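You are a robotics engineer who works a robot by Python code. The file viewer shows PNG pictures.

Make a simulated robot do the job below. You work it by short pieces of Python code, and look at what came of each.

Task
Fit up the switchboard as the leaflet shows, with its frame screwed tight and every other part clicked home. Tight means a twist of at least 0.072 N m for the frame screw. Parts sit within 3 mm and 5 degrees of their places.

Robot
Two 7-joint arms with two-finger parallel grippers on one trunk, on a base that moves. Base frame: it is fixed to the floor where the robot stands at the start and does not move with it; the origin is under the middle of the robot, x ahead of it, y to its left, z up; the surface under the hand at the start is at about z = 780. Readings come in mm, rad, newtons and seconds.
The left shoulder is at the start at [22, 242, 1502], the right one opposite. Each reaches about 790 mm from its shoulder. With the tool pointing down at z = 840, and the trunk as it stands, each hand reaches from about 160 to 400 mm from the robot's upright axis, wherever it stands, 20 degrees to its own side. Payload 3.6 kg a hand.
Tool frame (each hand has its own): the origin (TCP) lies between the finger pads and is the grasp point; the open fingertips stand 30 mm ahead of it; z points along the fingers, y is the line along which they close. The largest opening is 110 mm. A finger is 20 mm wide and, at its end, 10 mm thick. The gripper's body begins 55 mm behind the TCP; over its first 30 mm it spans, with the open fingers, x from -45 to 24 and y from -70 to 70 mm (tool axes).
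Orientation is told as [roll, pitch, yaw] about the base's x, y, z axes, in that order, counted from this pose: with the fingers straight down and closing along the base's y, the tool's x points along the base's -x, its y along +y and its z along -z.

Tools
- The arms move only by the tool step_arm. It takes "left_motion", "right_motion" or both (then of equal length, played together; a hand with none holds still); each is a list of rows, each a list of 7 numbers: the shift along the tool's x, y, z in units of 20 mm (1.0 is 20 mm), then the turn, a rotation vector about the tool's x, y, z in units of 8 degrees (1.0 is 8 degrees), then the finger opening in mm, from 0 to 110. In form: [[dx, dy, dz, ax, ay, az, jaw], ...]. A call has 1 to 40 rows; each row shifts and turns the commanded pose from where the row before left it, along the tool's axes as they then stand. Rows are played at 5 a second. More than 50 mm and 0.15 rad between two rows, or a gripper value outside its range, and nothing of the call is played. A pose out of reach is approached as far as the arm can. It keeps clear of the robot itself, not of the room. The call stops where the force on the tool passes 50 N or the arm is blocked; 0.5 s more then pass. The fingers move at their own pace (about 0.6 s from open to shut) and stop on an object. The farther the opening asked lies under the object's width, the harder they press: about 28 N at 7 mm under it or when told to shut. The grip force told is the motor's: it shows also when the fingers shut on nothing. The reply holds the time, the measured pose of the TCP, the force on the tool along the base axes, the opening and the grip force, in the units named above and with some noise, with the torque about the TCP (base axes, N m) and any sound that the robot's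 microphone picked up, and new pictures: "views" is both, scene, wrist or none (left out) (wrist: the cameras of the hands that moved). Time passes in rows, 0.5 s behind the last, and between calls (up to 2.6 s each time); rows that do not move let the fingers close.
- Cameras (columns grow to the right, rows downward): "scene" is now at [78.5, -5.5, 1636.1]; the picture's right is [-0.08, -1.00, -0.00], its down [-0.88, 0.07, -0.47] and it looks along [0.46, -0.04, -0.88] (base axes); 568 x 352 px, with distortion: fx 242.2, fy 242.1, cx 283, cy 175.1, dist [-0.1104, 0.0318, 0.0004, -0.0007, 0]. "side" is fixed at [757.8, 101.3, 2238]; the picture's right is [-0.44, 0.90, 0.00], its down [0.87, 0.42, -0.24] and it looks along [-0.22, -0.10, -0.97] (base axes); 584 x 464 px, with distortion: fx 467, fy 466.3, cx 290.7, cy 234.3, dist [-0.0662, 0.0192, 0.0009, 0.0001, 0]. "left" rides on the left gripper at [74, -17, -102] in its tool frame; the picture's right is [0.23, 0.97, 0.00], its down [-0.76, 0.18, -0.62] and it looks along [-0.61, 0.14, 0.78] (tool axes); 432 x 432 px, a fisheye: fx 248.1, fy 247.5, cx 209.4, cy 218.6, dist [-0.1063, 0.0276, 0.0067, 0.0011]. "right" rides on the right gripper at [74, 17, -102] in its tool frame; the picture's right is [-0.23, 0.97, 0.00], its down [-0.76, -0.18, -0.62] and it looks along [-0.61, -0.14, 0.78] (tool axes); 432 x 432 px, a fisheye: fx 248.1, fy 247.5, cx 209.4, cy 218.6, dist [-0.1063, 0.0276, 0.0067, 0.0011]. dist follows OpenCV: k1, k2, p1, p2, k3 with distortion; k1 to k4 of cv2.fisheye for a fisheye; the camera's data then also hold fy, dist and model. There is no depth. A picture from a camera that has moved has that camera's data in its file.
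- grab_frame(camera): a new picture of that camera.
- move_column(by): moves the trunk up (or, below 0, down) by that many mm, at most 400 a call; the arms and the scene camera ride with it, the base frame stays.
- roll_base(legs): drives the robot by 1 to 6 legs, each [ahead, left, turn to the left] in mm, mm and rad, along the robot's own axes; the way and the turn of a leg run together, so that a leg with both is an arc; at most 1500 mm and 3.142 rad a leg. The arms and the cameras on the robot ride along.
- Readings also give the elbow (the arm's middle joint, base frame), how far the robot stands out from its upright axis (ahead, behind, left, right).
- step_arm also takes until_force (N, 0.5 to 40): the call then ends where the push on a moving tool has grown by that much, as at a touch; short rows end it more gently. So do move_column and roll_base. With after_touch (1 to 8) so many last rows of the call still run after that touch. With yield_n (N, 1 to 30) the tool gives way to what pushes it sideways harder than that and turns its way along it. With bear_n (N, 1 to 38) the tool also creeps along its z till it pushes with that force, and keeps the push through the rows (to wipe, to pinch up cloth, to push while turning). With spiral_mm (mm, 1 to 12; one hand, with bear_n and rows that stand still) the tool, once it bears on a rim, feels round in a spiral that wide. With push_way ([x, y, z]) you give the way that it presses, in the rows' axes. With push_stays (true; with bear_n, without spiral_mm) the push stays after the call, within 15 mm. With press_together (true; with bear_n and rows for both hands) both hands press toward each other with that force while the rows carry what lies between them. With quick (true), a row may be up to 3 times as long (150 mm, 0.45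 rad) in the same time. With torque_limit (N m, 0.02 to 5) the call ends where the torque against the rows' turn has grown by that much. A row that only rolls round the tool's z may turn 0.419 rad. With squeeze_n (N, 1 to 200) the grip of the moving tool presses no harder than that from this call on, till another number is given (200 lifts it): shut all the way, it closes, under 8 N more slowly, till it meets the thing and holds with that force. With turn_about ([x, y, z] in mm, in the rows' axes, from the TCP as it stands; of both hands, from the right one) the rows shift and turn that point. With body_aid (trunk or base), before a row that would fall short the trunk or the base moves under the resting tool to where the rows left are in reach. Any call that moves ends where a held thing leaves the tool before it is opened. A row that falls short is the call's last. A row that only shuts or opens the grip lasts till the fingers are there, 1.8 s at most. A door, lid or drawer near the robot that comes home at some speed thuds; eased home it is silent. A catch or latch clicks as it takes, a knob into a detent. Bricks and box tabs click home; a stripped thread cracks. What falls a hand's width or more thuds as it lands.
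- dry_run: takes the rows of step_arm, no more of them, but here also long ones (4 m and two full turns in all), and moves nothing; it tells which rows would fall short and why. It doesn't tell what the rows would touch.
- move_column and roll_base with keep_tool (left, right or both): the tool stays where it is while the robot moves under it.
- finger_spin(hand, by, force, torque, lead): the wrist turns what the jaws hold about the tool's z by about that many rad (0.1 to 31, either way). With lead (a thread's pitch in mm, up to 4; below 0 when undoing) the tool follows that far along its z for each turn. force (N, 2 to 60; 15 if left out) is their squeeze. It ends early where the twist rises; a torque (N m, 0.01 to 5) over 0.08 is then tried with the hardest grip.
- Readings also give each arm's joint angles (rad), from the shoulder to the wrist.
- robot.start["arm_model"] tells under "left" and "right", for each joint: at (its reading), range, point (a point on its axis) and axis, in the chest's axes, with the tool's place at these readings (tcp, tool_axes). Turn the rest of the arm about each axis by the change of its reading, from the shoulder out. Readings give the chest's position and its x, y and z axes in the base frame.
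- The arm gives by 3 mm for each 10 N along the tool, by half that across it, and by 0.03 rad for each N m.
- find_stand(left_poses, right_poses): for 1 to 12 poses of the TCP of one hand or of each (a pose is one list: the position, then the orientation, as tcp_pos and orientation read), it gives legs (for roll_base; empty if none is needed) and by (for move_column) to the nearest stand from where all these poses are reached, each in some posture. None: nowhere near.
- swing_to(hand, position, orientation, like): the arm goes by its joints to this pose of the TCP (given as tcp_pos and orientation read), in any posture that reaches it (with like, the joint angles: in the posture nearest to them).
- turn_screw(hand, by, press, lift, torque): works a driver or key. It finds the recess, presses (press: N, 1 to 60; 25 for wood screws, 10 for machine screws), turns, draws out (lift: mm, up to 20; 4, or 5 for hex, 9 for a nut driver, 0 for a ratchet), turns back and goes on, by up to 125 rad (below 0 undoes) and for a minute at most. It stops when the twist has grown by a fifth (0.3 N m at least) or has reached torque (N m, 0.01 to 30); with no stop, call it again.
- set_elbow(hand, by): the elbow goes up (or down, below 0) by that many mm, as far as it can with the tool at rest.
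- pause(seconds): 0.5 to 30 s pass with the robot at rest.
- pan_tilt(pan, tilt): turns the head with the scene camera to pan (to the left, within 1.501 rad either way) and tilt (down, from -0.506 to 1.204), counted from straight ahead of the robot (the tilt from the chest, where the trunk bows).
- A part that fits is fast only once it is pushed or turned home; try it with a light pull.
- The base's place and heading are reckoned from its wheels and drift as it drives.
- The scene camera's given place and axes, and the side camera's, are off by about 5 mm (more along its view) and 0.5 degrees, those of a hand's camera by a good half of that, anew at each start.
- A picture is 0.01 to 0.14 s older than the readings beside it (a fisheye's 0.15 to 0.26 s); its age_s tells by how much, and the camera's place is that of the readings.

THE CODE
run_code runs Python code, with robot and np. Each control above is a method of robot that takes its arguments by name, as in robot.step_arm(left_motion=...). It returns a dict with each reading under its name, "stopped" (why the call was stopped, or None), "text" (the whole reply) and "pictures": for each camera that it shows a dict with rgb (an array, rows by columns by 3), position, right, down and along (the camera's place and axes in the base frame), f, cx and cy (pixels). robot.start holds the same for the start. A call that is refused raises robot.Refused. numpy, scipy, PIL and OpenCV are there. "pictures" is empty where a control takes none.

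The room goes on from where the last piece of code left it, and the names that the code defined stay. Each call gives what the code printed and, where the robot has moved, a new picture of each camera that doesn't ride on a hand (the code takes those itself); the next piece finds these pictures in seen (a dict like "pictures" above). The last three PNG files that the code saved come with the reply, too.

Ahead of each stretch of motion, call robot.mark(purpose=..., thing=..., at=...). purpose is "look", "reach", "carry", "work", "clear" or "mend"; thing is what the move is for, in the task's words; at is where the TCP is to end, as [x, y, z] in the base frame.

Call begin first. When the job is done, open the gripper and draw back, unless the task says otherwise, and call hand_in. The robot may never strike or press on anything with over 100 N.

Request:
begin()

```text
The code runs in /workdir/runs/start0.
time_s: 0.0
left_tcp_pos: [393.4, 119.7, 1025.7]
left_orientation: [0.0, 0.0, -0.001]
left_ft_force: [0.1, 0.7, -0.8]
left_wrist_torque: [-0.02, 0.0, -0.02]
left_grip_width: 110.1
left_grip_force: 0.1
left_joint angles: [0.223, -0.099, -0.276, 1.47, 0.688, -2.11, 1.009]
left_elbow: [116.5, 203.3, 1206.3]
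right_tcp_pos: [356.3, -206.9, 1003.5]
right_orientation: [-0.001, -0.001, 0.0]
right_ft_force: [-1.2, 0.6, -0.4]
right_wrist_torque: [0.02, -0.03, -0.01]
right_grip_width: 110.0
right_grip_force: 0.0
right_joint angles: [0.764, 0.696, -1.48, 1.623, 1.302, -1.41, 1.435]
right_elbow: [201.7, -418.8, 1317.0]
trunk travel left (down, up): [-616.0, 147.0]
robot x, y, heading: [-0.0, 3.3, 0.004]
stands out: [452.0, 270.0, 300.0, 488.0]
chest position: [1.2, 0.9, 1502.0]
chest axes: [[1.0, 0.0, -0.0057], [0.0, 1.0, 0.0001], [0.0057, -0.0001, 1.0]]
head pan, tilt: [-0.08, 1.086]
at 0 s; pictures: scene, side
```

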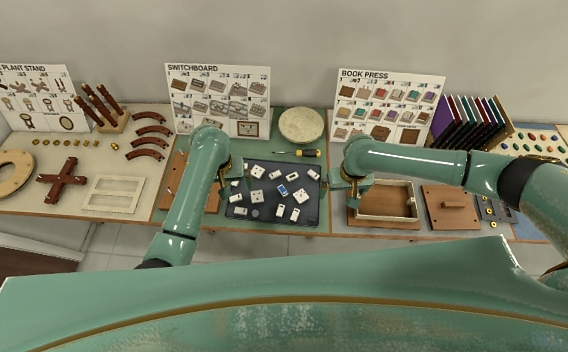

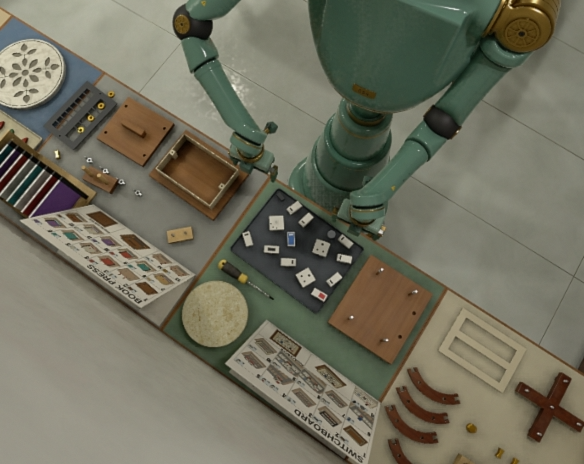

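```python
import cv2, json
from PIL import Image
print(robot.start.keys())
print(robot.start['arm_model'])
P={}
for c in ['scene','side','left','right']:
    r=robot.grab_frame(camera=c)
    P[c]=r['pictures'][c]
    print(c,{k:v for k,v in P[c].items() if k!='rgb'})
def save(img,name,s=1,box=None):
    a=np.array(img)
    if box is not None: a=a[box[1]:box[3],box[0]:box[2]]
    if s!=1: a=cv2.resize(a,None,fx=s,fy=s,interpolation=cv2.INTER_CUBIC)
    Image.fromarray(a).save(name)
save(P['left']['rgb'],'l.png',2)
save(P['right']['rgb'],'r.png',2)
save(P['scene']['rgb'],'s.png',5,(140,50,350,240))
```

```text
dict_keys(['stopped', 'text', 'time_s', 'left_tcp_pos', 'left_orientation', 'left_ft_force', 'left_wrist_torque', 'left_grip_width', 'left_grip_force', 'left_joint angles', 'left_elbow', 'right_tcp_pos', 'right_orientation', 'right_ft_force', 'right_wrist_torque', 'right_grip_width', 'right_grip_force', 'right_joint angles', 'right_elbow', 'trunk travel left (down, up)', 'robot x, y, heading', 'stands out', 'chest position', 'chest axes', 'head pan, tilt', 'pictures', 'arm_model'])
{'left': {'at': [0.2227, -0.09931, -0.27594, 1.46957, 0.68766, -2.1094, 1.0088], 'range': [[-1.15192, 2.96706], [-0.40143, 2.56563], [-2.56563, 2.56563], [0.03491, 2.51327], [-2.86234, 2.86234], [-2.86234, 2.86234], [-3.00197, 3.00197]], 'point': [[19.5, 173.8, 0.2], [19.5, 241.9, 0.2], [40.1, 232.6, -90.6], [115.4, 203.0, -295.6], [206.5, 175.1, -311.5], [392.6, 120.3, -284.1], [392.9, 120.3, -339.1]], 'axis': [[0.0, -1.0, 0.0001], [0.9752, 0.0, 0.2212], [-0.2201, 0.0992, 0.9704], [-0.2869, -0.9574, 0.0328], [-0.9498, 0.2798, -0.1399], [-0.7356, -0.4614, 0.496], [-0.0057, 0.0, 1.0]], 'slides': [False, False, False, False, False, False, False], 'tcp': [393.6, 120.3, -474.1], 'tool_axes':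 [[-1.0, 0.0, -0.0057], [0.0, 1.0, 0.0], [0.0057, 0.0, -1.0]]}, 'right': {'at': [0.76498, 0.69604, -1.48074, 1.62403, 1.30271, -1.40953, 1.43414], 'range': [[-1.15192, 2.96706], [-0.40143, 2.56563], [-2.56563, 2.56563], [0.03491, 2.51327], [-2.86234, 2.86234], [-2.86234, 2.86234], [-3.00197, 3.00197]], 'point': [[19.5, -173.5, 0.3], [19.5, -241.6, 0.3], [69.3, -301.6, -51.5], [200.2, -419.4, -184.0], [260.5, -363.4, -234.6], [354.2, -207.3, -306.8], [354.5, -207.3, -361.8]], 'axis': [[0.0, -1.0, 0.0001], [-0.7211, -0.0001, -0.6928], [0.5316, -0.6413, -0.5533], [0.6782, -0.069, 0.7316], [0.4784, 0.7972, -0.3683], [0.8606, -0.1179, -0.4954], [0.0055, -0.0004, -1.0]], 'slides': [False, False, False, False, False, False, False], 'tcp': [355.3, -207.3, -496.8], 'tool_axes': [[-1.0, -0.0002, -0.0055], [-0.0002, 1.0, -0.0004], [0.0055, -0.0004, -1.0]]}}
scene {'position': array([  78.5,   -5.5, 1636.1]), 'right': array([-8.100e-02, -9.967e-01, -1.000e-04]), 'down': array([-0.8819,  0.0717, -0.466 ]), 'along': array([ 0.4645, -0.0377, -0.8848]), 'f': 242.2, 'cx': 283.0, 'cy': 175.1, 'fy': 242.1, 'dist': array([-0.1104,  0.0318,  0.0004, -0.0007,  0.    ]), 'model': 'radial', 'age_s': 0.049}
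side {'position': array([ 757.8,  101.3, 2238. ]), 'right': array([-0.4371,  0.8994,  0.    ]), 'down': array([ 0.8731,  0.4243, -0.2401]), 'along': array([-0.2159, -0.1049, -0.9708]), 'f': 467.0, 'cx': 290.7, 'cy': 234.3, 'fy': 466.3, 'dist': array([-0.0662,  0.0192,  0.0009,  0.0001,  0.    ]), 'model': 'radial', 'age_s': 0.029}
left {'position': array([ 320.5,  102.2, 1128.6]), 'right': array([-2.273e-01,  9.738e-01,  7.000e-04]), 'down': array([0.762 , 0.1774, 0.6228]), 'along': array([ 0.6063,  0.1421, -0.7824]), 'f': 248.1, 'cx': 209.4, 'cy': 218.6, 'fy': 247.5, 'dist': array([-0.1063,  0.0276,  0.0067,  0.0011]), 'model': 'fisheye', 'age_s': 0.198}
right {'position': array([ 282.7, -191.3, 1107.7]), 'right': array([ 2.264e-01,  9.740e-01, -8.000e-04]), 'down': array([ 0.7618, -0.1765,  0.6233]), 'along': array([ 0.607 , -0.1417, -0.782 ]), 'f': 248.1, 'cx': 209.4, 'cy': 218.6, 'fy': 247.5, 'dist': array([-0.1063,  0.0276,  0.0067,  0.0011]), 'model': 'fisheye', 'age_s': 0.229}
at 0 s; pictures: l.png, r.png, s.png
```

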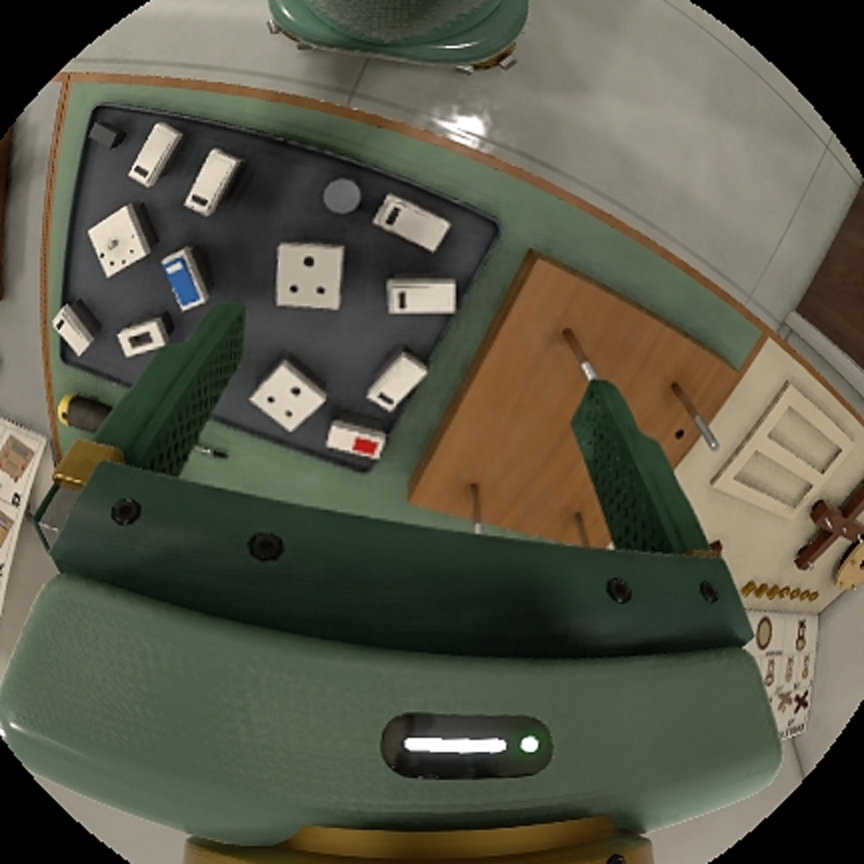

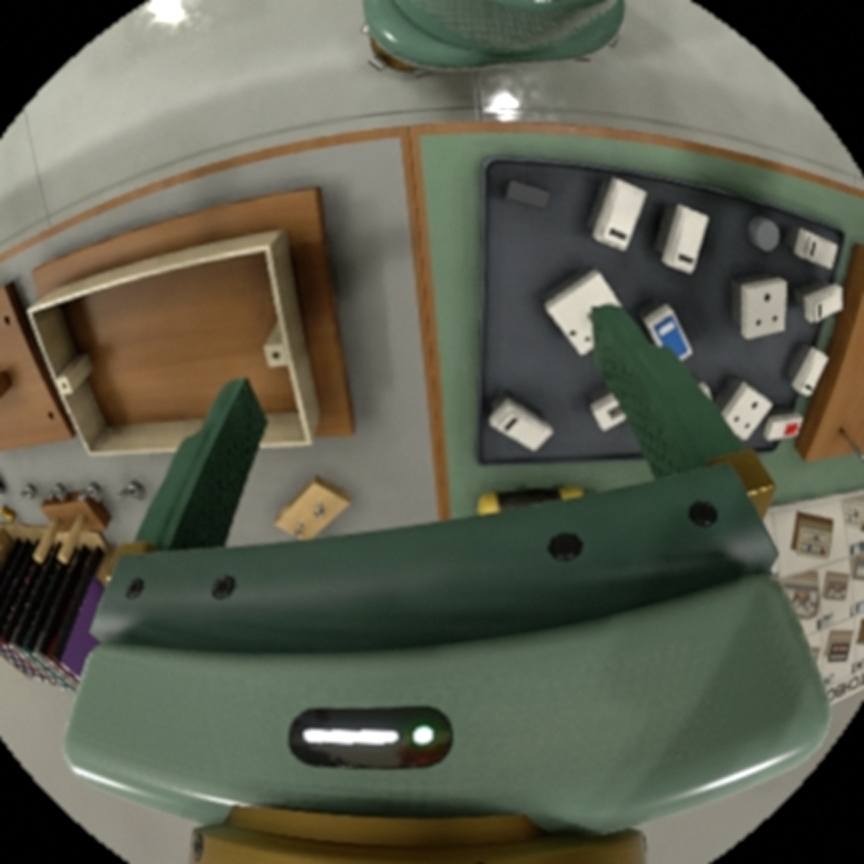

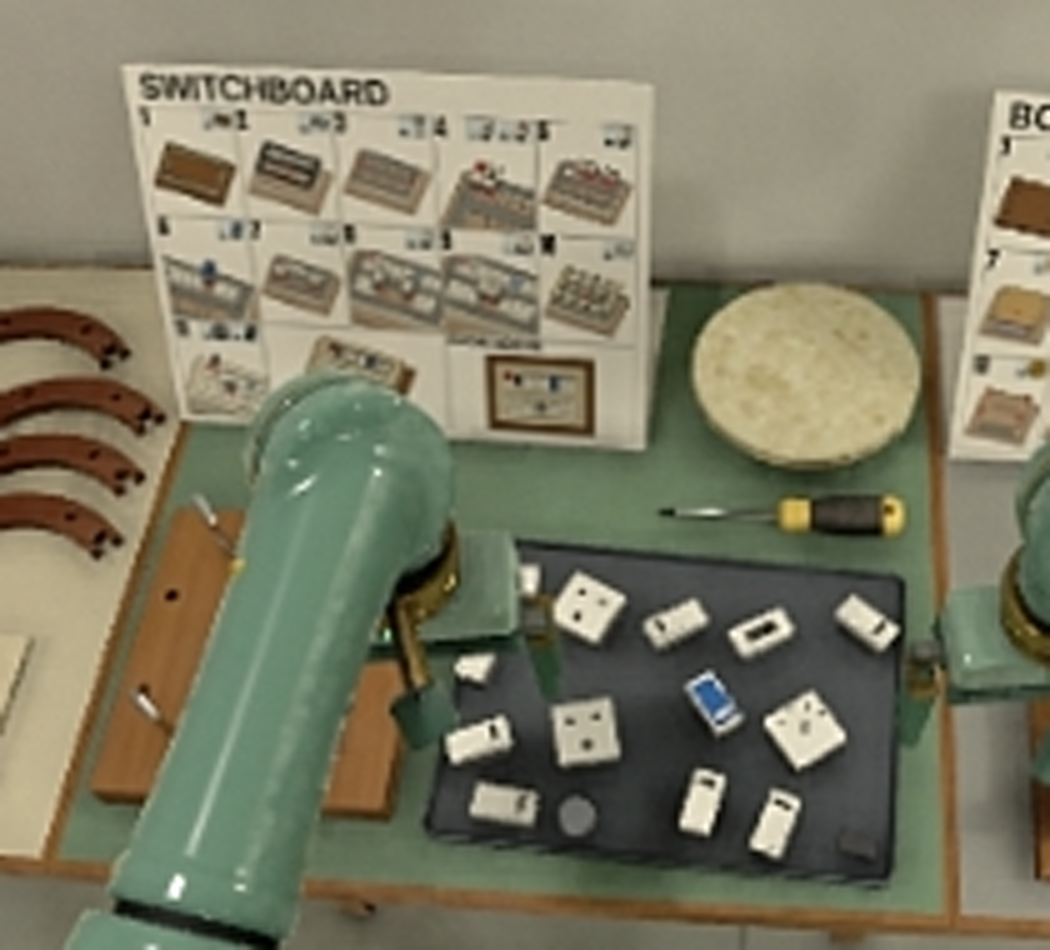

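```python
def avg(c,n=6):
    ps=[robot.grab_frame(camera=c)['pictures'][c] for i in range(n)]
    p=dict(ps[-1]); p['rgb']=np.clip(np.mean([q['rgb'].astype(float) for q in ps],0)+.5,0,255).astype(np.uint8)
    for k in ['position','right','down','along']:
        p[k]=np.mean([q[k] for q in ps],0)
    return p
def Rc(p):
    M=np.array([p['right'],p['down'],p['along']]).T
    u,s,v=np.linalg.svd(M); return u@v
def proj(p,X):
    X=np.atleast_2d(np.array(X,float)); c=(X-p['position'])@Rc(p)
    d=p['dist']
    if p['model']=='fisheye':
        r=np.hypot(c[:,0],c[:,1]); th=np.arctan2(r,c[:,2])
        td=th*(1+d[0]*th**2+d[1]*th**4+d[2]*th**6+d[3]*th**8)
        s=td/np.maximum(r,1e-9); x=c[:,0]*s;y=c[:,1]*s
    else:
        a=c[:,0]/c[:,2];b=c[:,1]/c[:,2];r2=a*a+b*b
        k=1+d[0]*r2+d[1]*r2**2+d[4]*r2**3
        x=a*k+2*d[2]*a*b+d[3]*(r2+2*a*a); y=b*k+d[2]*(r2+2*b*b)+2*d[3]*a*b
    return np.stack([x*p['f']+p['cx'],y*p['fy']+p['cy']],1)
def ray(p,uv):
    uv=np.atleast_2d(np.array(uv,float))
    K=np.array([[p['f'],0,p['cx']],[0,p['fy'],p['cy']],[0,0,1]])
    if p['model']=='fisheye':
        x=(uv[:,0]-p['cx'])/p['f'];y=(uv[:,1]-p['cy'])/p['fy'];td=np.hypot(x,y);th=td.copy();d=p['dist']
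        for i in range(30):
            f=th*(1+d[0]*th**2+d[1]*th**4+d[2]*th**6+d[3]*th**8)-td
            th-=f/(1+3*d[0]*th**2+5*d[1]*th**4+7*d[2]*th**6+9*d[3]*th**8)
        s=np.sin(th)/np.maximum(td,1e-9); c=np.stack([x*s,y*s,np.cos(th)],1)
    else:
        n=cv2.undistortPointsIter(uv.reshape(-1,1,2),K,np.array(p['dist']),None,None,(3,100,1e-9)).reshape(-1,2)
        c=np.c_[n,np.ones(len(n))]; c/=np.linalg.norm(c,axis=1)[:,None]
    return c@Rc(p).T
def onz(p,uv,z):
    d=ray(p,uv); t=(z-p['position'][2])/d[:,2]
    return p['position']+d*t[:,None]
def tri(obs):
    A=np.zeros((3,3));b=np.zeros(3)
    for p,uv in obs:
        d=ray(p,uv)[0];M=np.eye(3)-np.outer(d,d);A+=M;b+=M@p['position']
    X=np.linalg.solve(A,b)
    return X,[float(np.linalg.norm(np.cross(ray(p,uv)[0],X-p['position']))) for p,uv in obs]
def planeview(p,O,U,V,w,h,s):
    # image of plane O+u*U+v*V, u in 0..w, v in 0..h mm; s px per mm
    uu,vv=np.meshgrid((np.arange(int(w*s))+.5)/s,(np.arange(int(h*s))+.5)/s)
    X=np.array(O,float)+uu[...,None]*np.array(U,float)+vv[...,None]*np.array(V,float)
    q=proj(p,X.reshape(-1,3)).reshape(uu.shape+(2,)).astype(np.float32)
    return cv2.remap(p['rgb'],q[...,0],q[...,1],cv2.INTER_CUBIC)
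def top(p,z,x0,x1,y0,y1,s=3,grid=20,name=None):
    # up = +x, left = +y
    im=planeview(p,[x1,y1,z],[0,-1,0],[-1,0,0],y1-y0,x1-x0,s).copy()
    if grid:
        for x in np.arange(np.ceil(x0/grid)*grid,x1+.1,grid):
            r=int((x1-x)*s); cv2.line(im,(0,r),(8,r),(255,255,0),1); cv2.putText(im,str(int(x)),(9,r+4),0,0.38,(255,255,0),1)
            for y in np.arange(np.ceil(y0/grid)*grid,y1+.1,grid):
                cv2.circle(im,(int((y1-y)*s),r),1,(255,0,255),-1)
        for y in np.arange(np.ceil(y0/grid)*grid,y1+.1,grid):
            c=int((y1-y)*s); cv2.line(im,(c,0),(c,8),(255,255,0),1); cv2.putText(im,str(int(y)),(c-12,20),0,0.38,(255,255,0),1)
    if name: Image.fromarray(im).save(name)
    return im
S0=avg('side',10); C0=avg('scene',10); L0=avg('left'); R0=avg('right')
save(S0['rgb'],'a.png',4,(160,170,450,464))
top(S0,790,180,760,-220,520,1.6,50,'b.png')
top(C0,790,180,760,-220,520,1.6,50,'c.png')
```

```text
at 0 s; pictures: a.png, b.png, c.png
```

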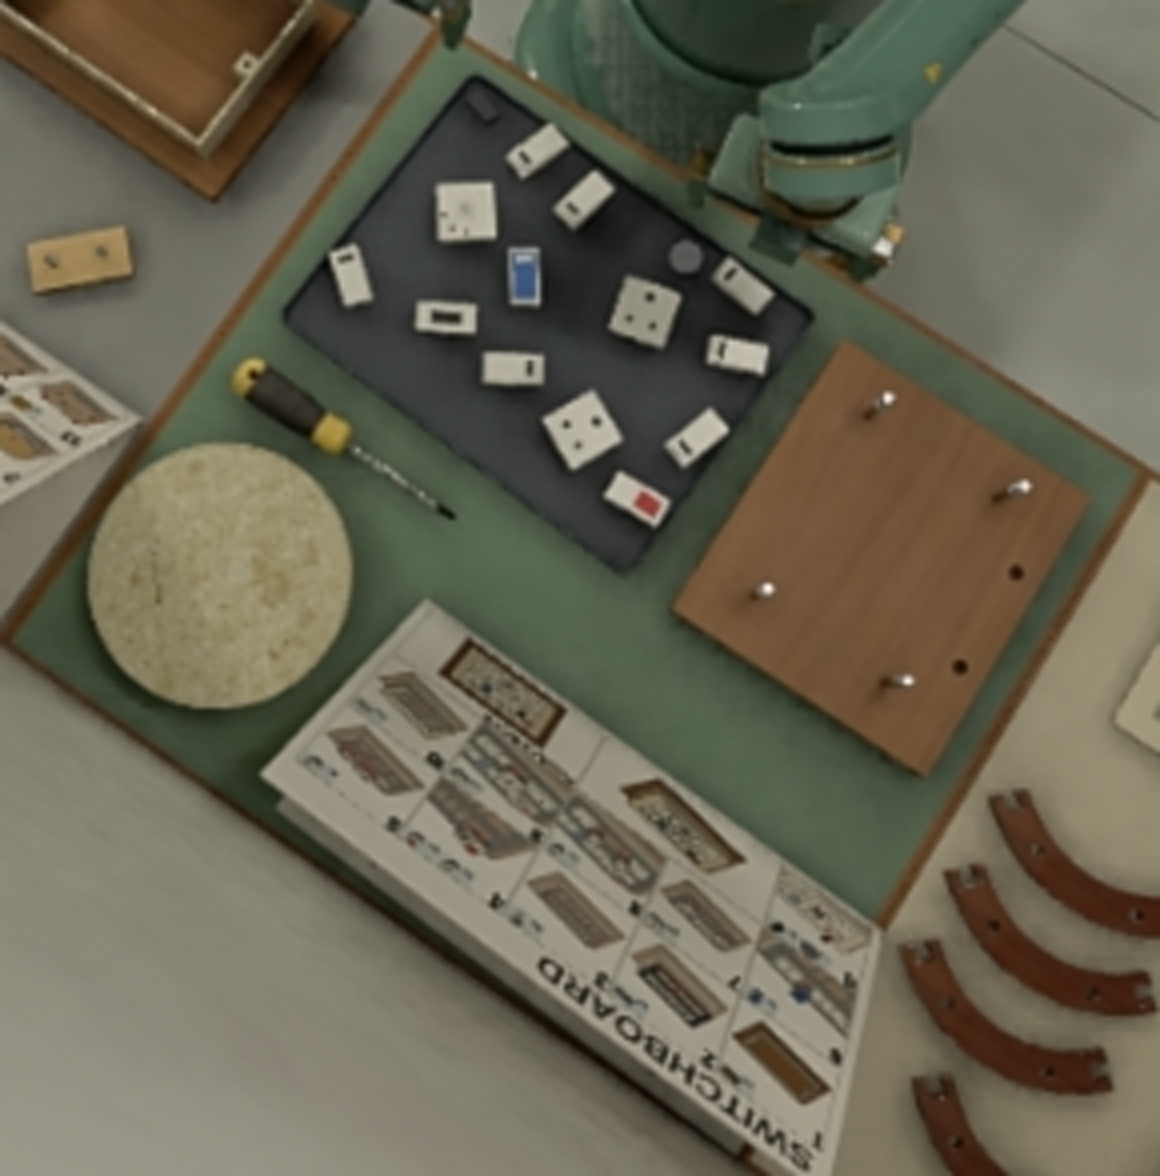

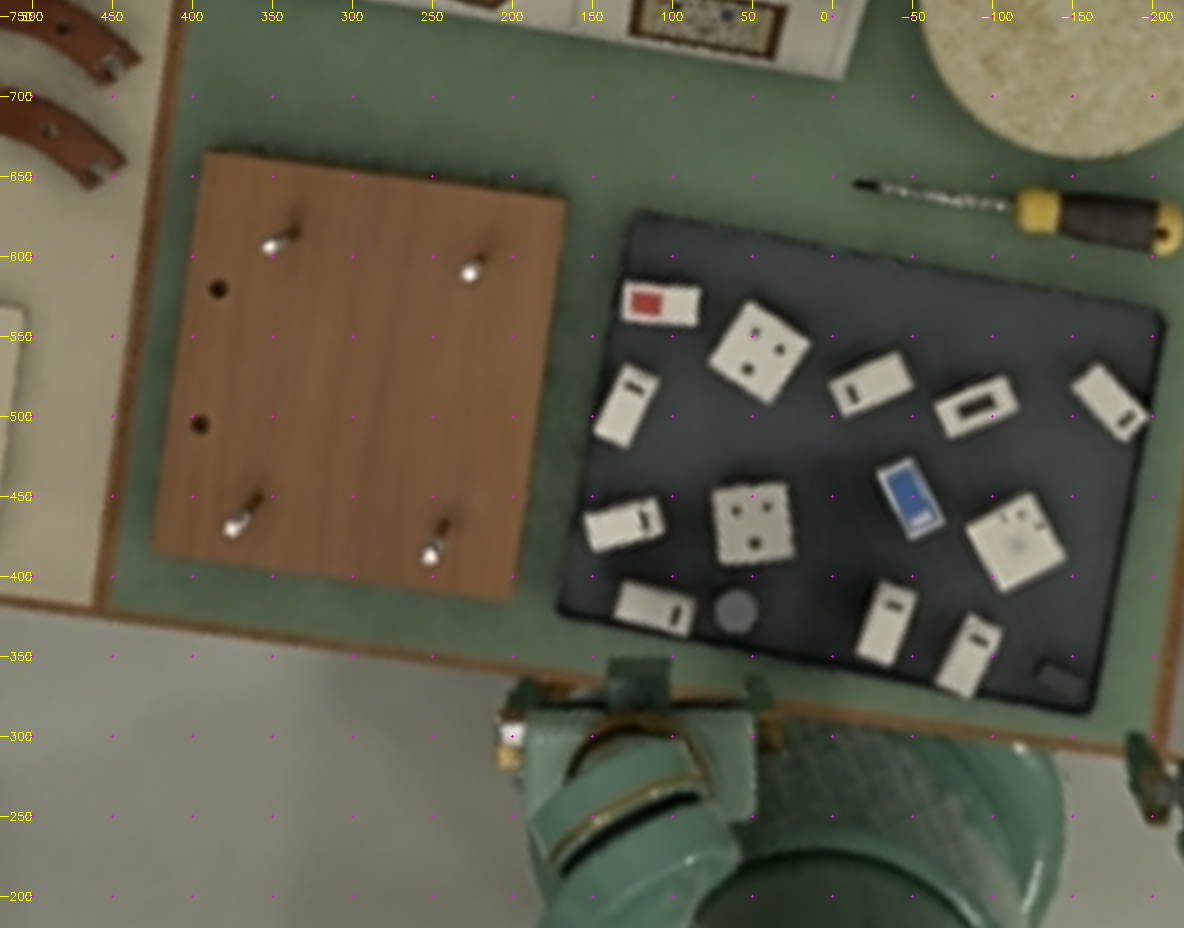

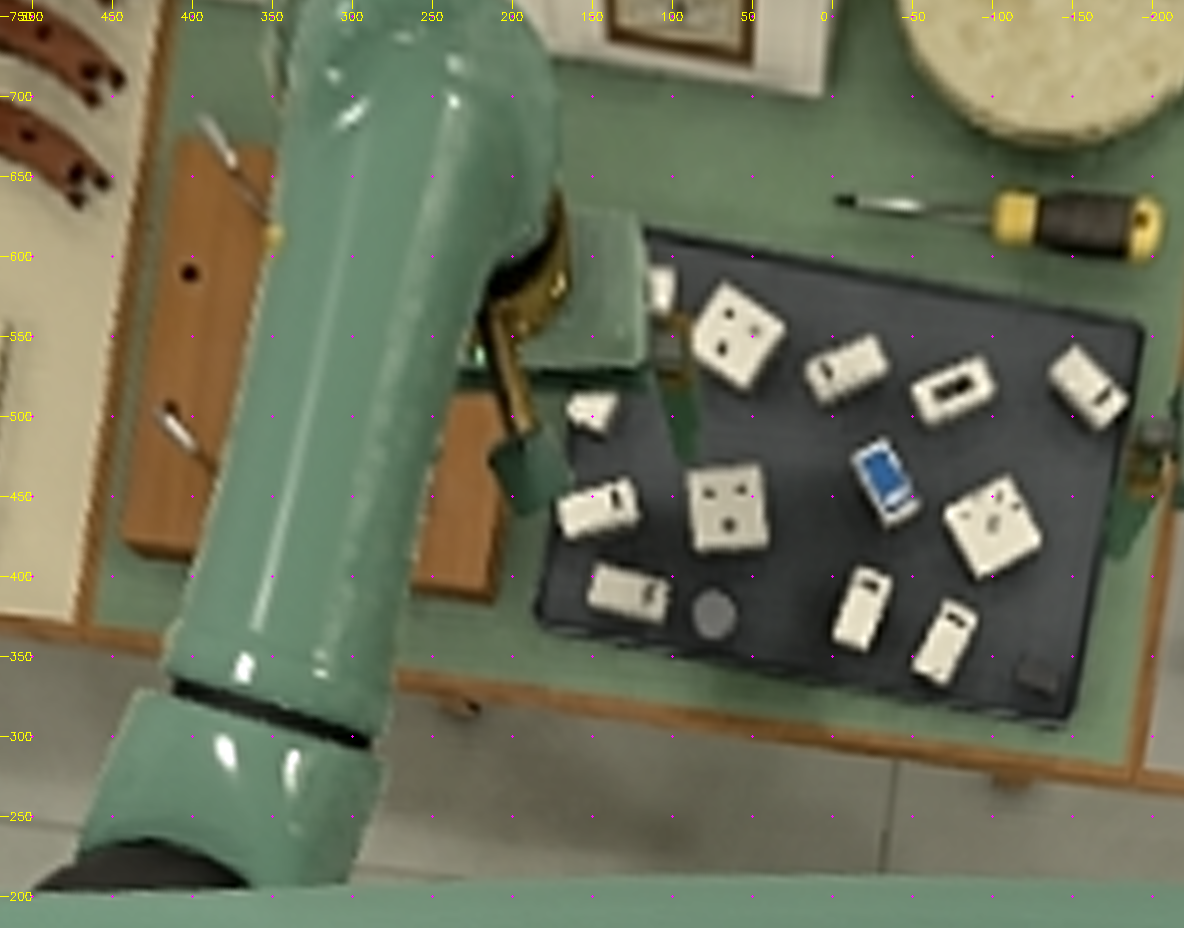

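```python
top(S0,790,100,800,-850,-150,1.6,50,'a.png')
top(S0,790,330,1030,330,1030,1.6,50,'b.png')
save(C0['rgb'],'c.png',5,(325,55,568,250))
# leaflet corners
for nm,a,b in [('TL',(124/5+140,68/5+50),(815/4+160,1190/4+170)),('TR',(655/5+140,86/5+50),(262/4+160,775/4+170)),('BR',(645/5+140,448/5+50),(428/4+160,600/4+170)),('BL',(183/5+140,420/5+50),(882/4+160,932/4+170))]:
    print(nm,tri([(C0,np.array(a)-.5),(S0,np.array(b)-.5)]))
```

```text
TL (array([ 928.84132078,  386.12648188, 1037.27867257]), [7.85680519887683, 7.856805198876932])
TR (array([ 860.25153534,  -26.34541232, 1035.52194807]), [4.715728369809822, 4.715728369809777])
BR (array([709.24251411,   0.84247258, 781.53101642]), [5.7167141653691615, 5.716714165369186])
BL (array([780.07067733, 415.13523187, 779.50700297]), [6.256009181706319, 6.256009181706339])
at 0 s; pictures: a.png, b.png, c.png
```

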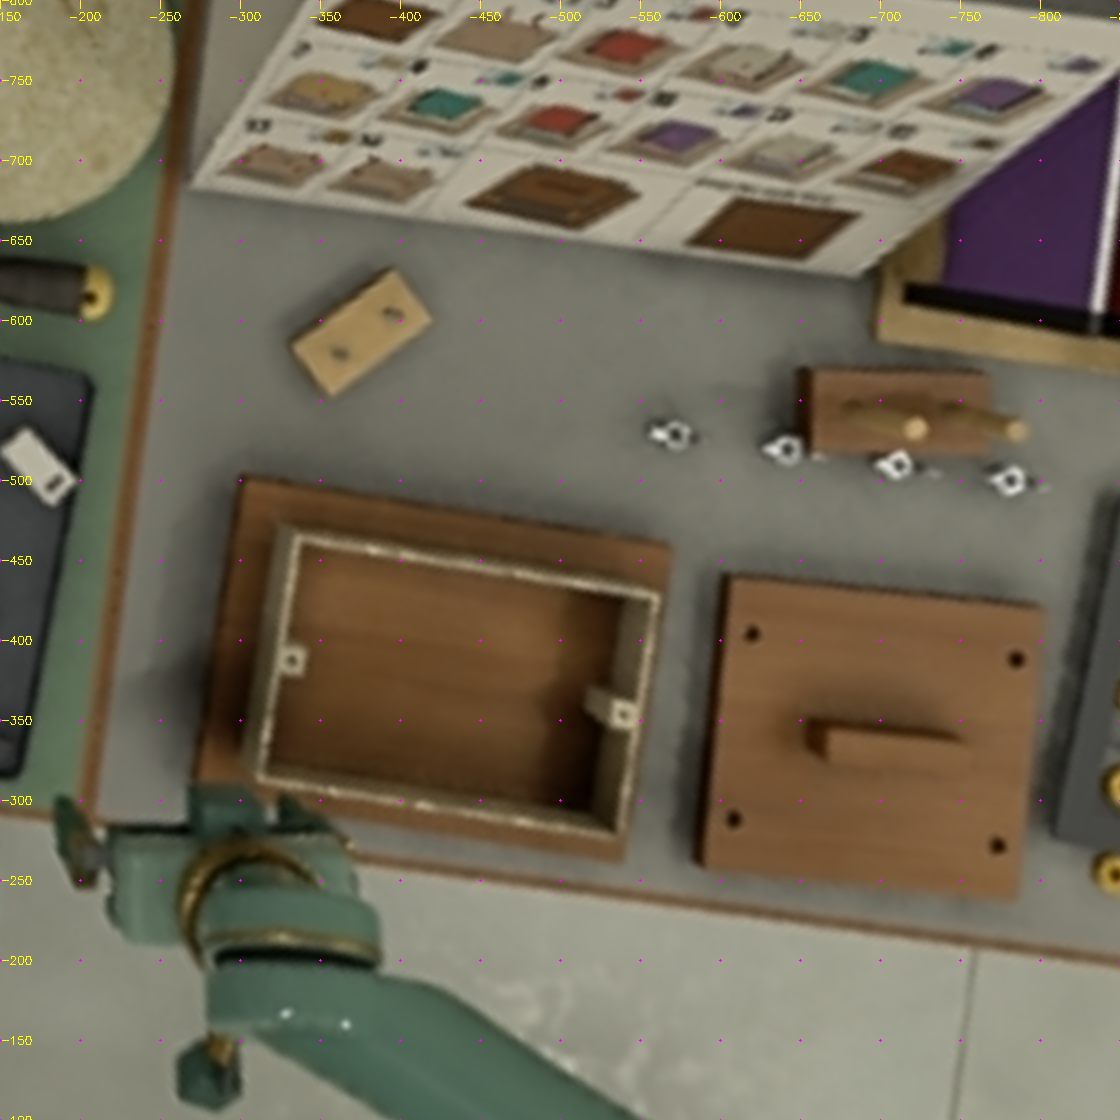

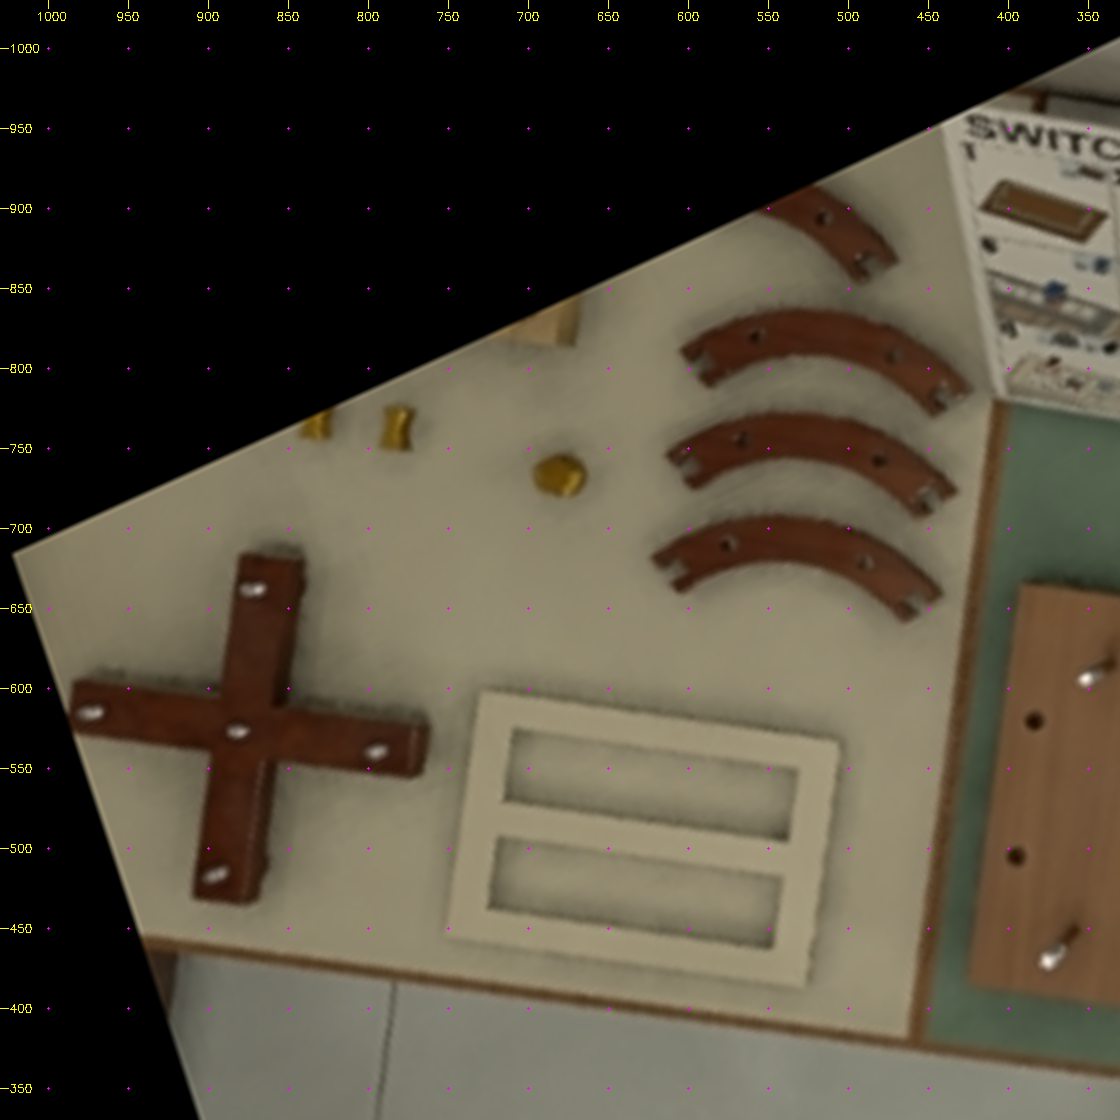

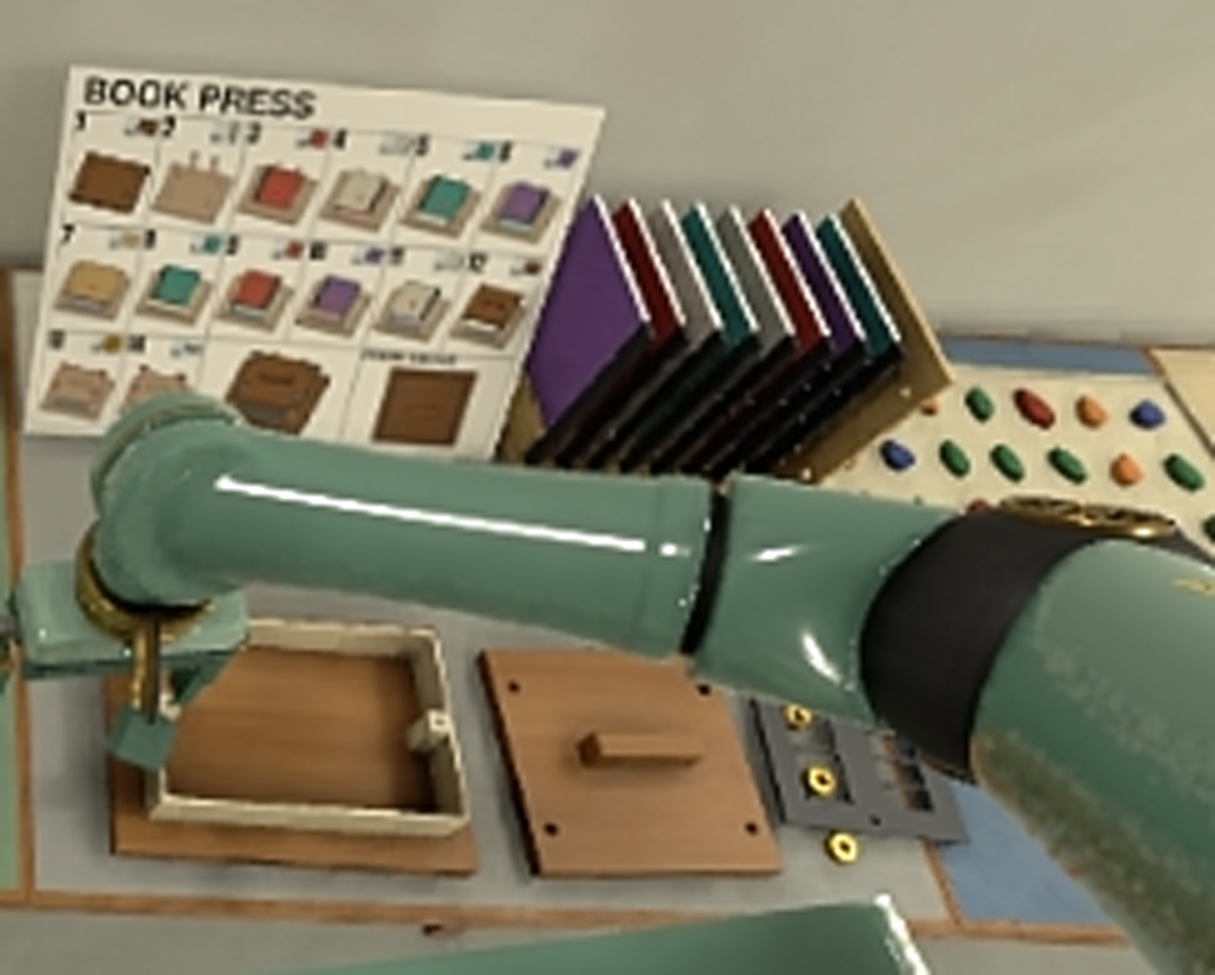

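```python
top(S0,790,150,650,-1150,-650,2.2,50,'a.png')
save(S0['rgb'],'b.png',7,(30,60,190,220))
TL=np.array([929,386,1037.]);TR=np.array([860,-26,1036.]);BR=np.array([709,1,781.]);BL=np.array([780,415,780.])
U=(TR-TL+BR-BL)/2;V=(BL-TL+BR-TR)/2;print(np.linalg.norm(U),np.linalg.norm(V),U,V)
U/=np.linalg.norm(U);V/=np.linalg.norm(V);print(np.cross(U,V))
save(planeview(C0,TL-10*U-10*V,U,V,440,320,2.6),'c.png')
```

```text
418.890200410561 298.0268444284843 [ -70. -413.    0.] [-150.   28. -256.]
[ 0.84690448 -0.14354313 -0.51193313]
at 0 s; pictures: a.png, b.png, c.png
```

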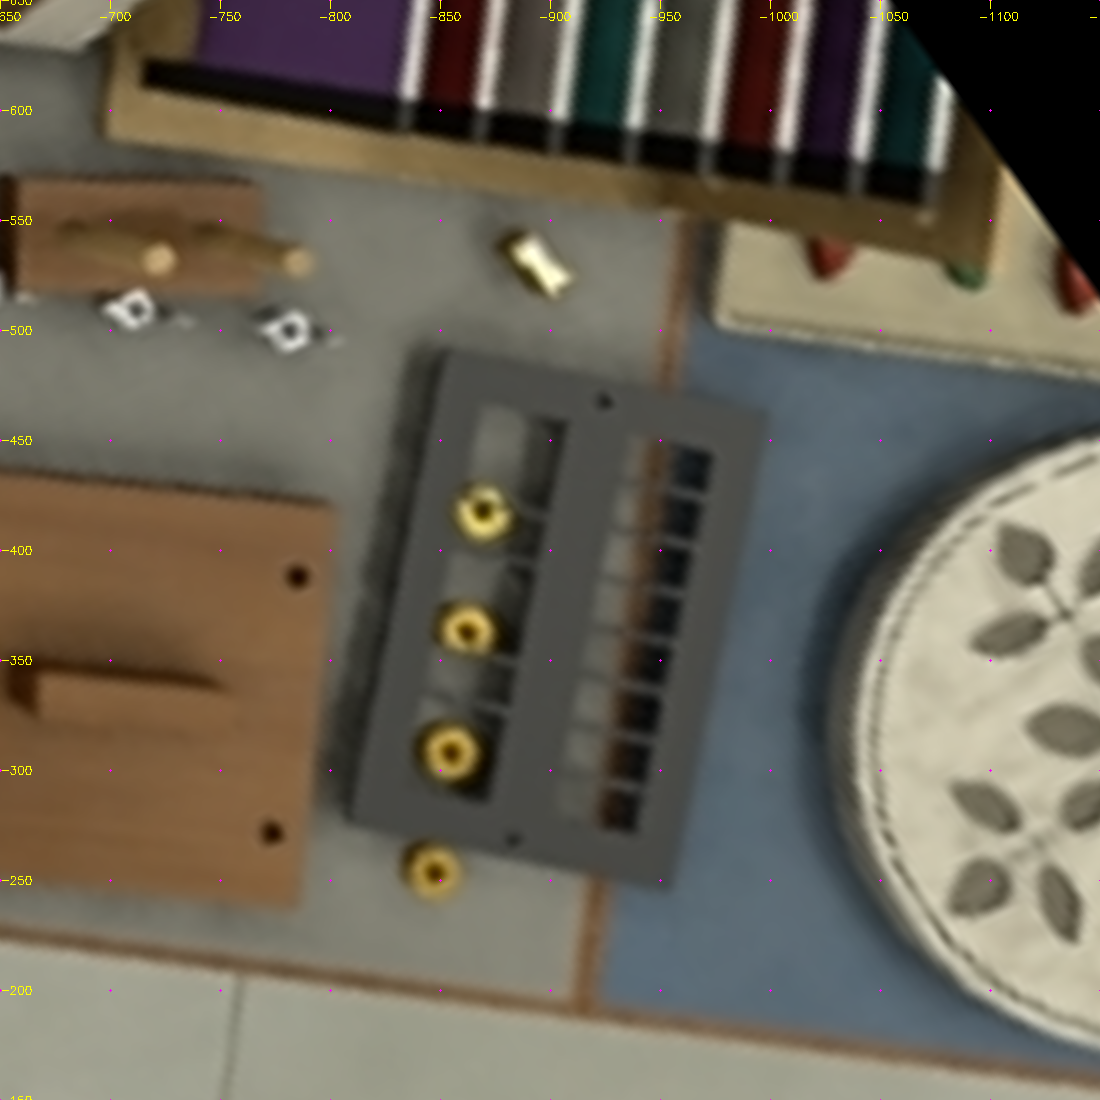

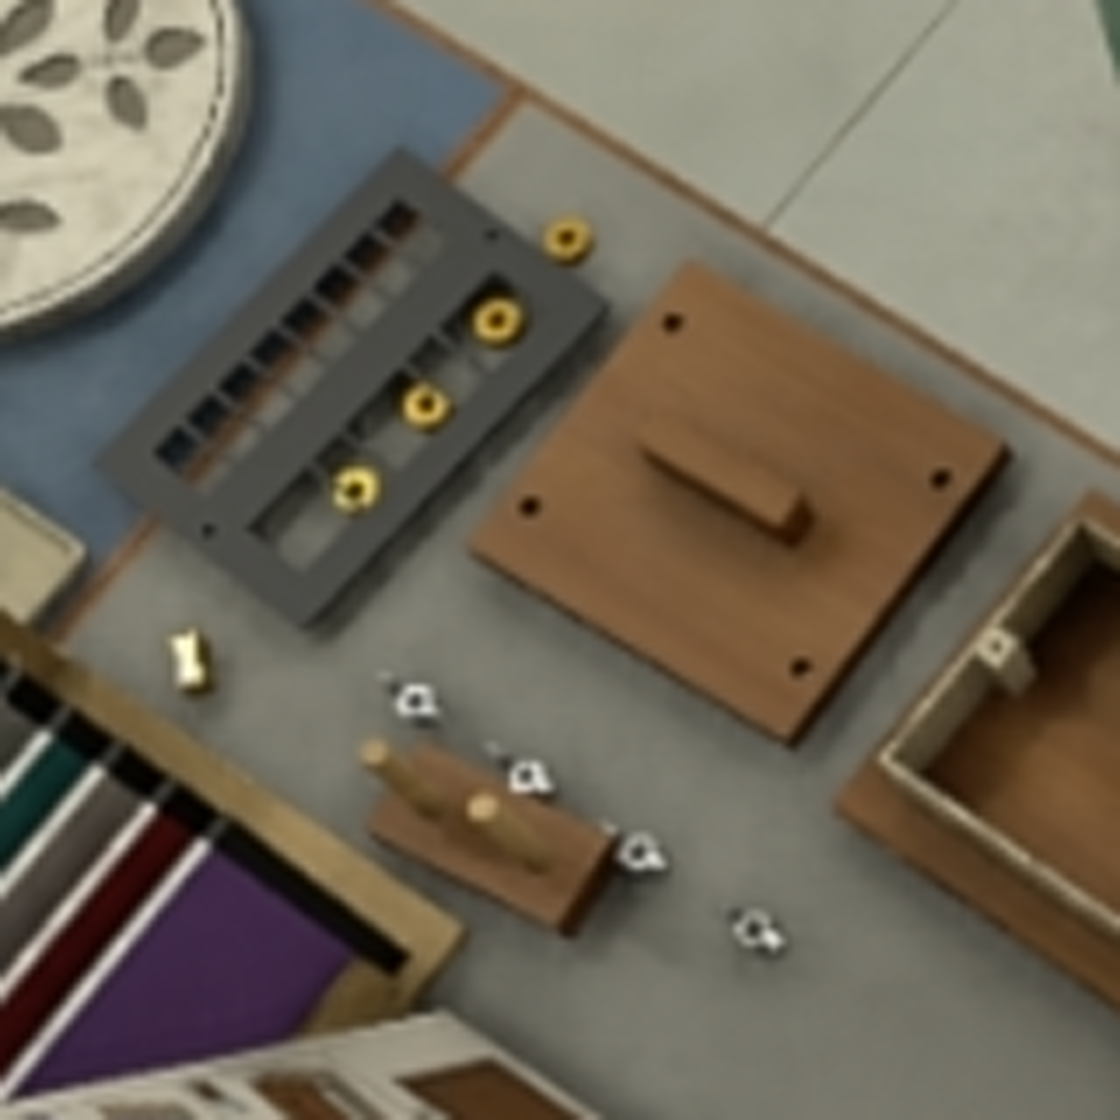

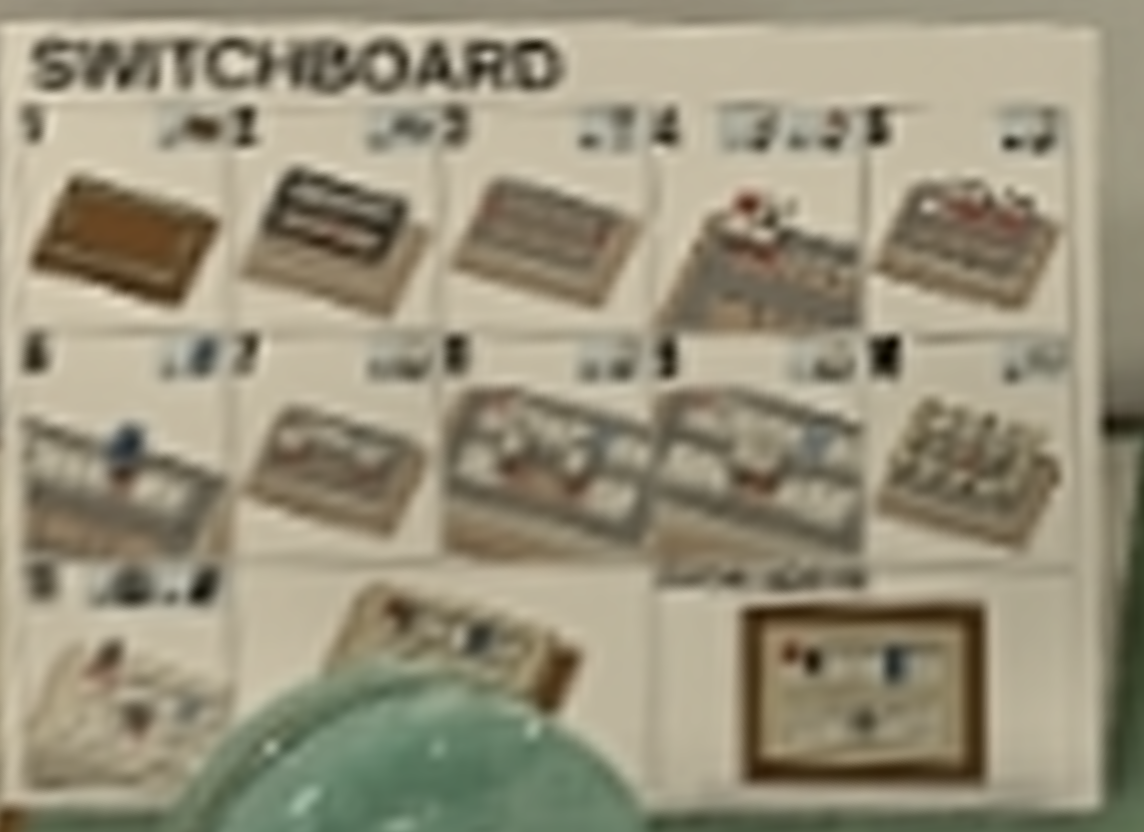

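```python
from scipy.spatial.transform import Rotation as Ro, Slerp
RB=np.diag([-1.,1,-1])
def o2R(o): return Ro.from_euler('xyz',o).as_matrix()@RB
def R2o(R): return Ro.from_matrix(R@RB.T).as_euler('xyz')
ST=dict(robot.start)
def upd(r):
    for k,v in r.items():
        if k not in('pictures','text'): ST[k]=v
    return r
def pose(h): return np.array(ST[h+'_tcp_pos'],float),o2R(ST[h+'_orientation'])
def torows(p,R,seq):
    rows=[]
    for q,Q,j in seq:
        d=R.T@(q-p)/20; a=Ro.from_matrix(R.T@Q).as_rotvec()/np.radians(8)
        rows.append([float(x) for x in (*d,*a,j)]); p,R=q,Q
    return rows
def show(r,hs=('left','right')):
    print('t',r.get('time_s'),'stopped:',r.get('stopped'))
    for h in hs:
        if h+'_tcp_pos' in r: print(' ',h,r[h+'_tcp_pos'],r[h+'_orientation'],'F',r[h+'_ft_force'],'T',r[h+'_wrist_torque'],'w',r[h+'_grip_width'],'g',r[h+'_grip_force'])
    known=('left_','right_','time_s','trunk travel','robot x','stands out','chest','head pan')
    ex=[l for l in r['text'].split('\n') if not l.startswith(known)]
    if ex: print('  |',' | '.join(ex))
LC=np.array([74,-17,-102.])
nL=np.array([0.847,-0.1435,-0.512]); LO=TL.copy()
def lookpose(u,v,dist,pitch,yaw=-0.167,off=LC):
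    c=LO+u*U+v*V-dist*nL
    R=o2R([0,-pitch,yaw]); return c-R@off,R
for a in [(210,150,250,0.7),(310,235,170,0.75),(110,150,190,0.75)]:
    p,R=lookpose(*a); print(p,R2o(R),R[:,2])
    print(robot.find_stand(left_poses=[[*map(float,p),*map(float,R2o(R))]])['text'])
    print(robot.dry_run(left_motion=torows(*pose('left'),[(p,R,110)]))['text'])
```

```text
[ 730.09349393  225.35337216 1005.81075218] [-2.77555756e-17 -7.00000000e-01 -1.67000000e-01] [ 0.63525525 -0.10708498 -0.76484219]
legs: [[75.0, 0.0, 0.0]]
by: -300.0
left hand would fall short: row 1 (row 1: the arm is stretched; short by 121.0 mm and 0.244 rad; the last pose is in reach with the trunk moved by -300.0 mm; with body_aid the robot looks for a place from which the rows are in reach)
[739.70592309 123.03870936 897.98799302] [ 0.    -0.75  -0.167] [ 0.67215572 -0.11330529 -0.73168887]
legs: []
by: -500.0
left hand would fall short: row 1 (row 1: the arm is stretched; short by 193.0 mm and 0.401 rad; the last pose is in reach with the trunk moved by -350.0 mm; with body_aid the robot looks for a place from which the rows are in reach)
[798.96895018 315.11056309 981.24155005] [ 0.    -0.75  -0.167] [ 0.67215572 -0.11330529 -0.73168887]
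legs: [[150.0, 0.0, 0.0]]
by: -300.0
left hand would fall short: row 1 (row 1: the arm is stretched; short by 221.0 mm and 0.384 rad; the last pose is in reach with the trunk moved by -450.0 mm; with body_aid the robot looks for a place from which the rows are in reach)
at 0 s; pictures: scene, side
```

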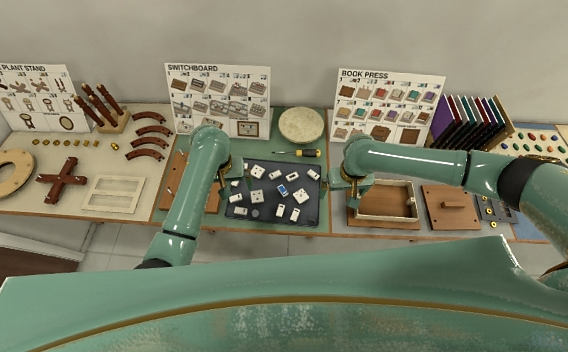

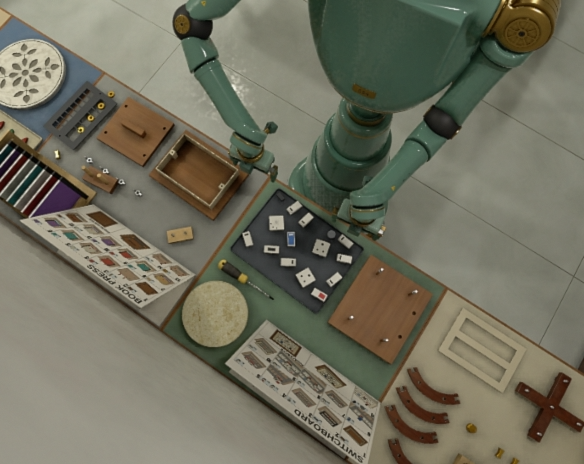

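```python
robot.mark(purpose='look',thing='leaflet',at=[730,225,1005])
r=upd(robot.move_column(by=-300,keep_tool='both')); print(r['text'])
```

```text
time_s: 0.6
left_tcp_pos: [392.9, 118.4, 1024.9]
left_orientation: [0.0, 0.0, -0.001]
left_ft_force: [0.6, 0.2, 0.7]
left_wrist_torque: [0.04, 0.03, 0.01]
left_grip_width: 110.1
left_grip_force: 0.1
left_joint angles: [0.22, -0.106, -0.269, 1.487, 0.693, -2.135, 1.016]
left_elbow: [117.3, 201.2, 1201.9]
left hand out of reach, approached as far as the arm can: row 1
right_tcp_pos: [356.8, -207.2, 1003.7]
right_orientation: [-0.001, -0.001, 0.0]
right_ft_force: [0.2, -0.3, 0.5]
right_wrist_torque: [0.01, -0.01, 0.0]
right_grip_width: 110.0
right_grip_force: 0.0
right_joint angles: [0.77, 0.702, -1.477, 1.637, 1.311, -1.422, 1.442]
right_elbow: [201.0, -419.6, 1313.9]
trunk travel left (down, up): [-609.0, 154.0]
robot x, y, heading: [-0.0, 3.3, 0.004]
stands out: [452.0, 270.0, 300.0, 490.0]
chest position: [1.5, -0.2, 1498.3]
chest axes: [[1.0, 0.0, -0.0062], [0.0, 1.0, 0.0002], [0.0062, -0.0002, 1.0]]
head pan, tilt: [-0.08, 1.086]
at 1 s; pictures: scene, side
```

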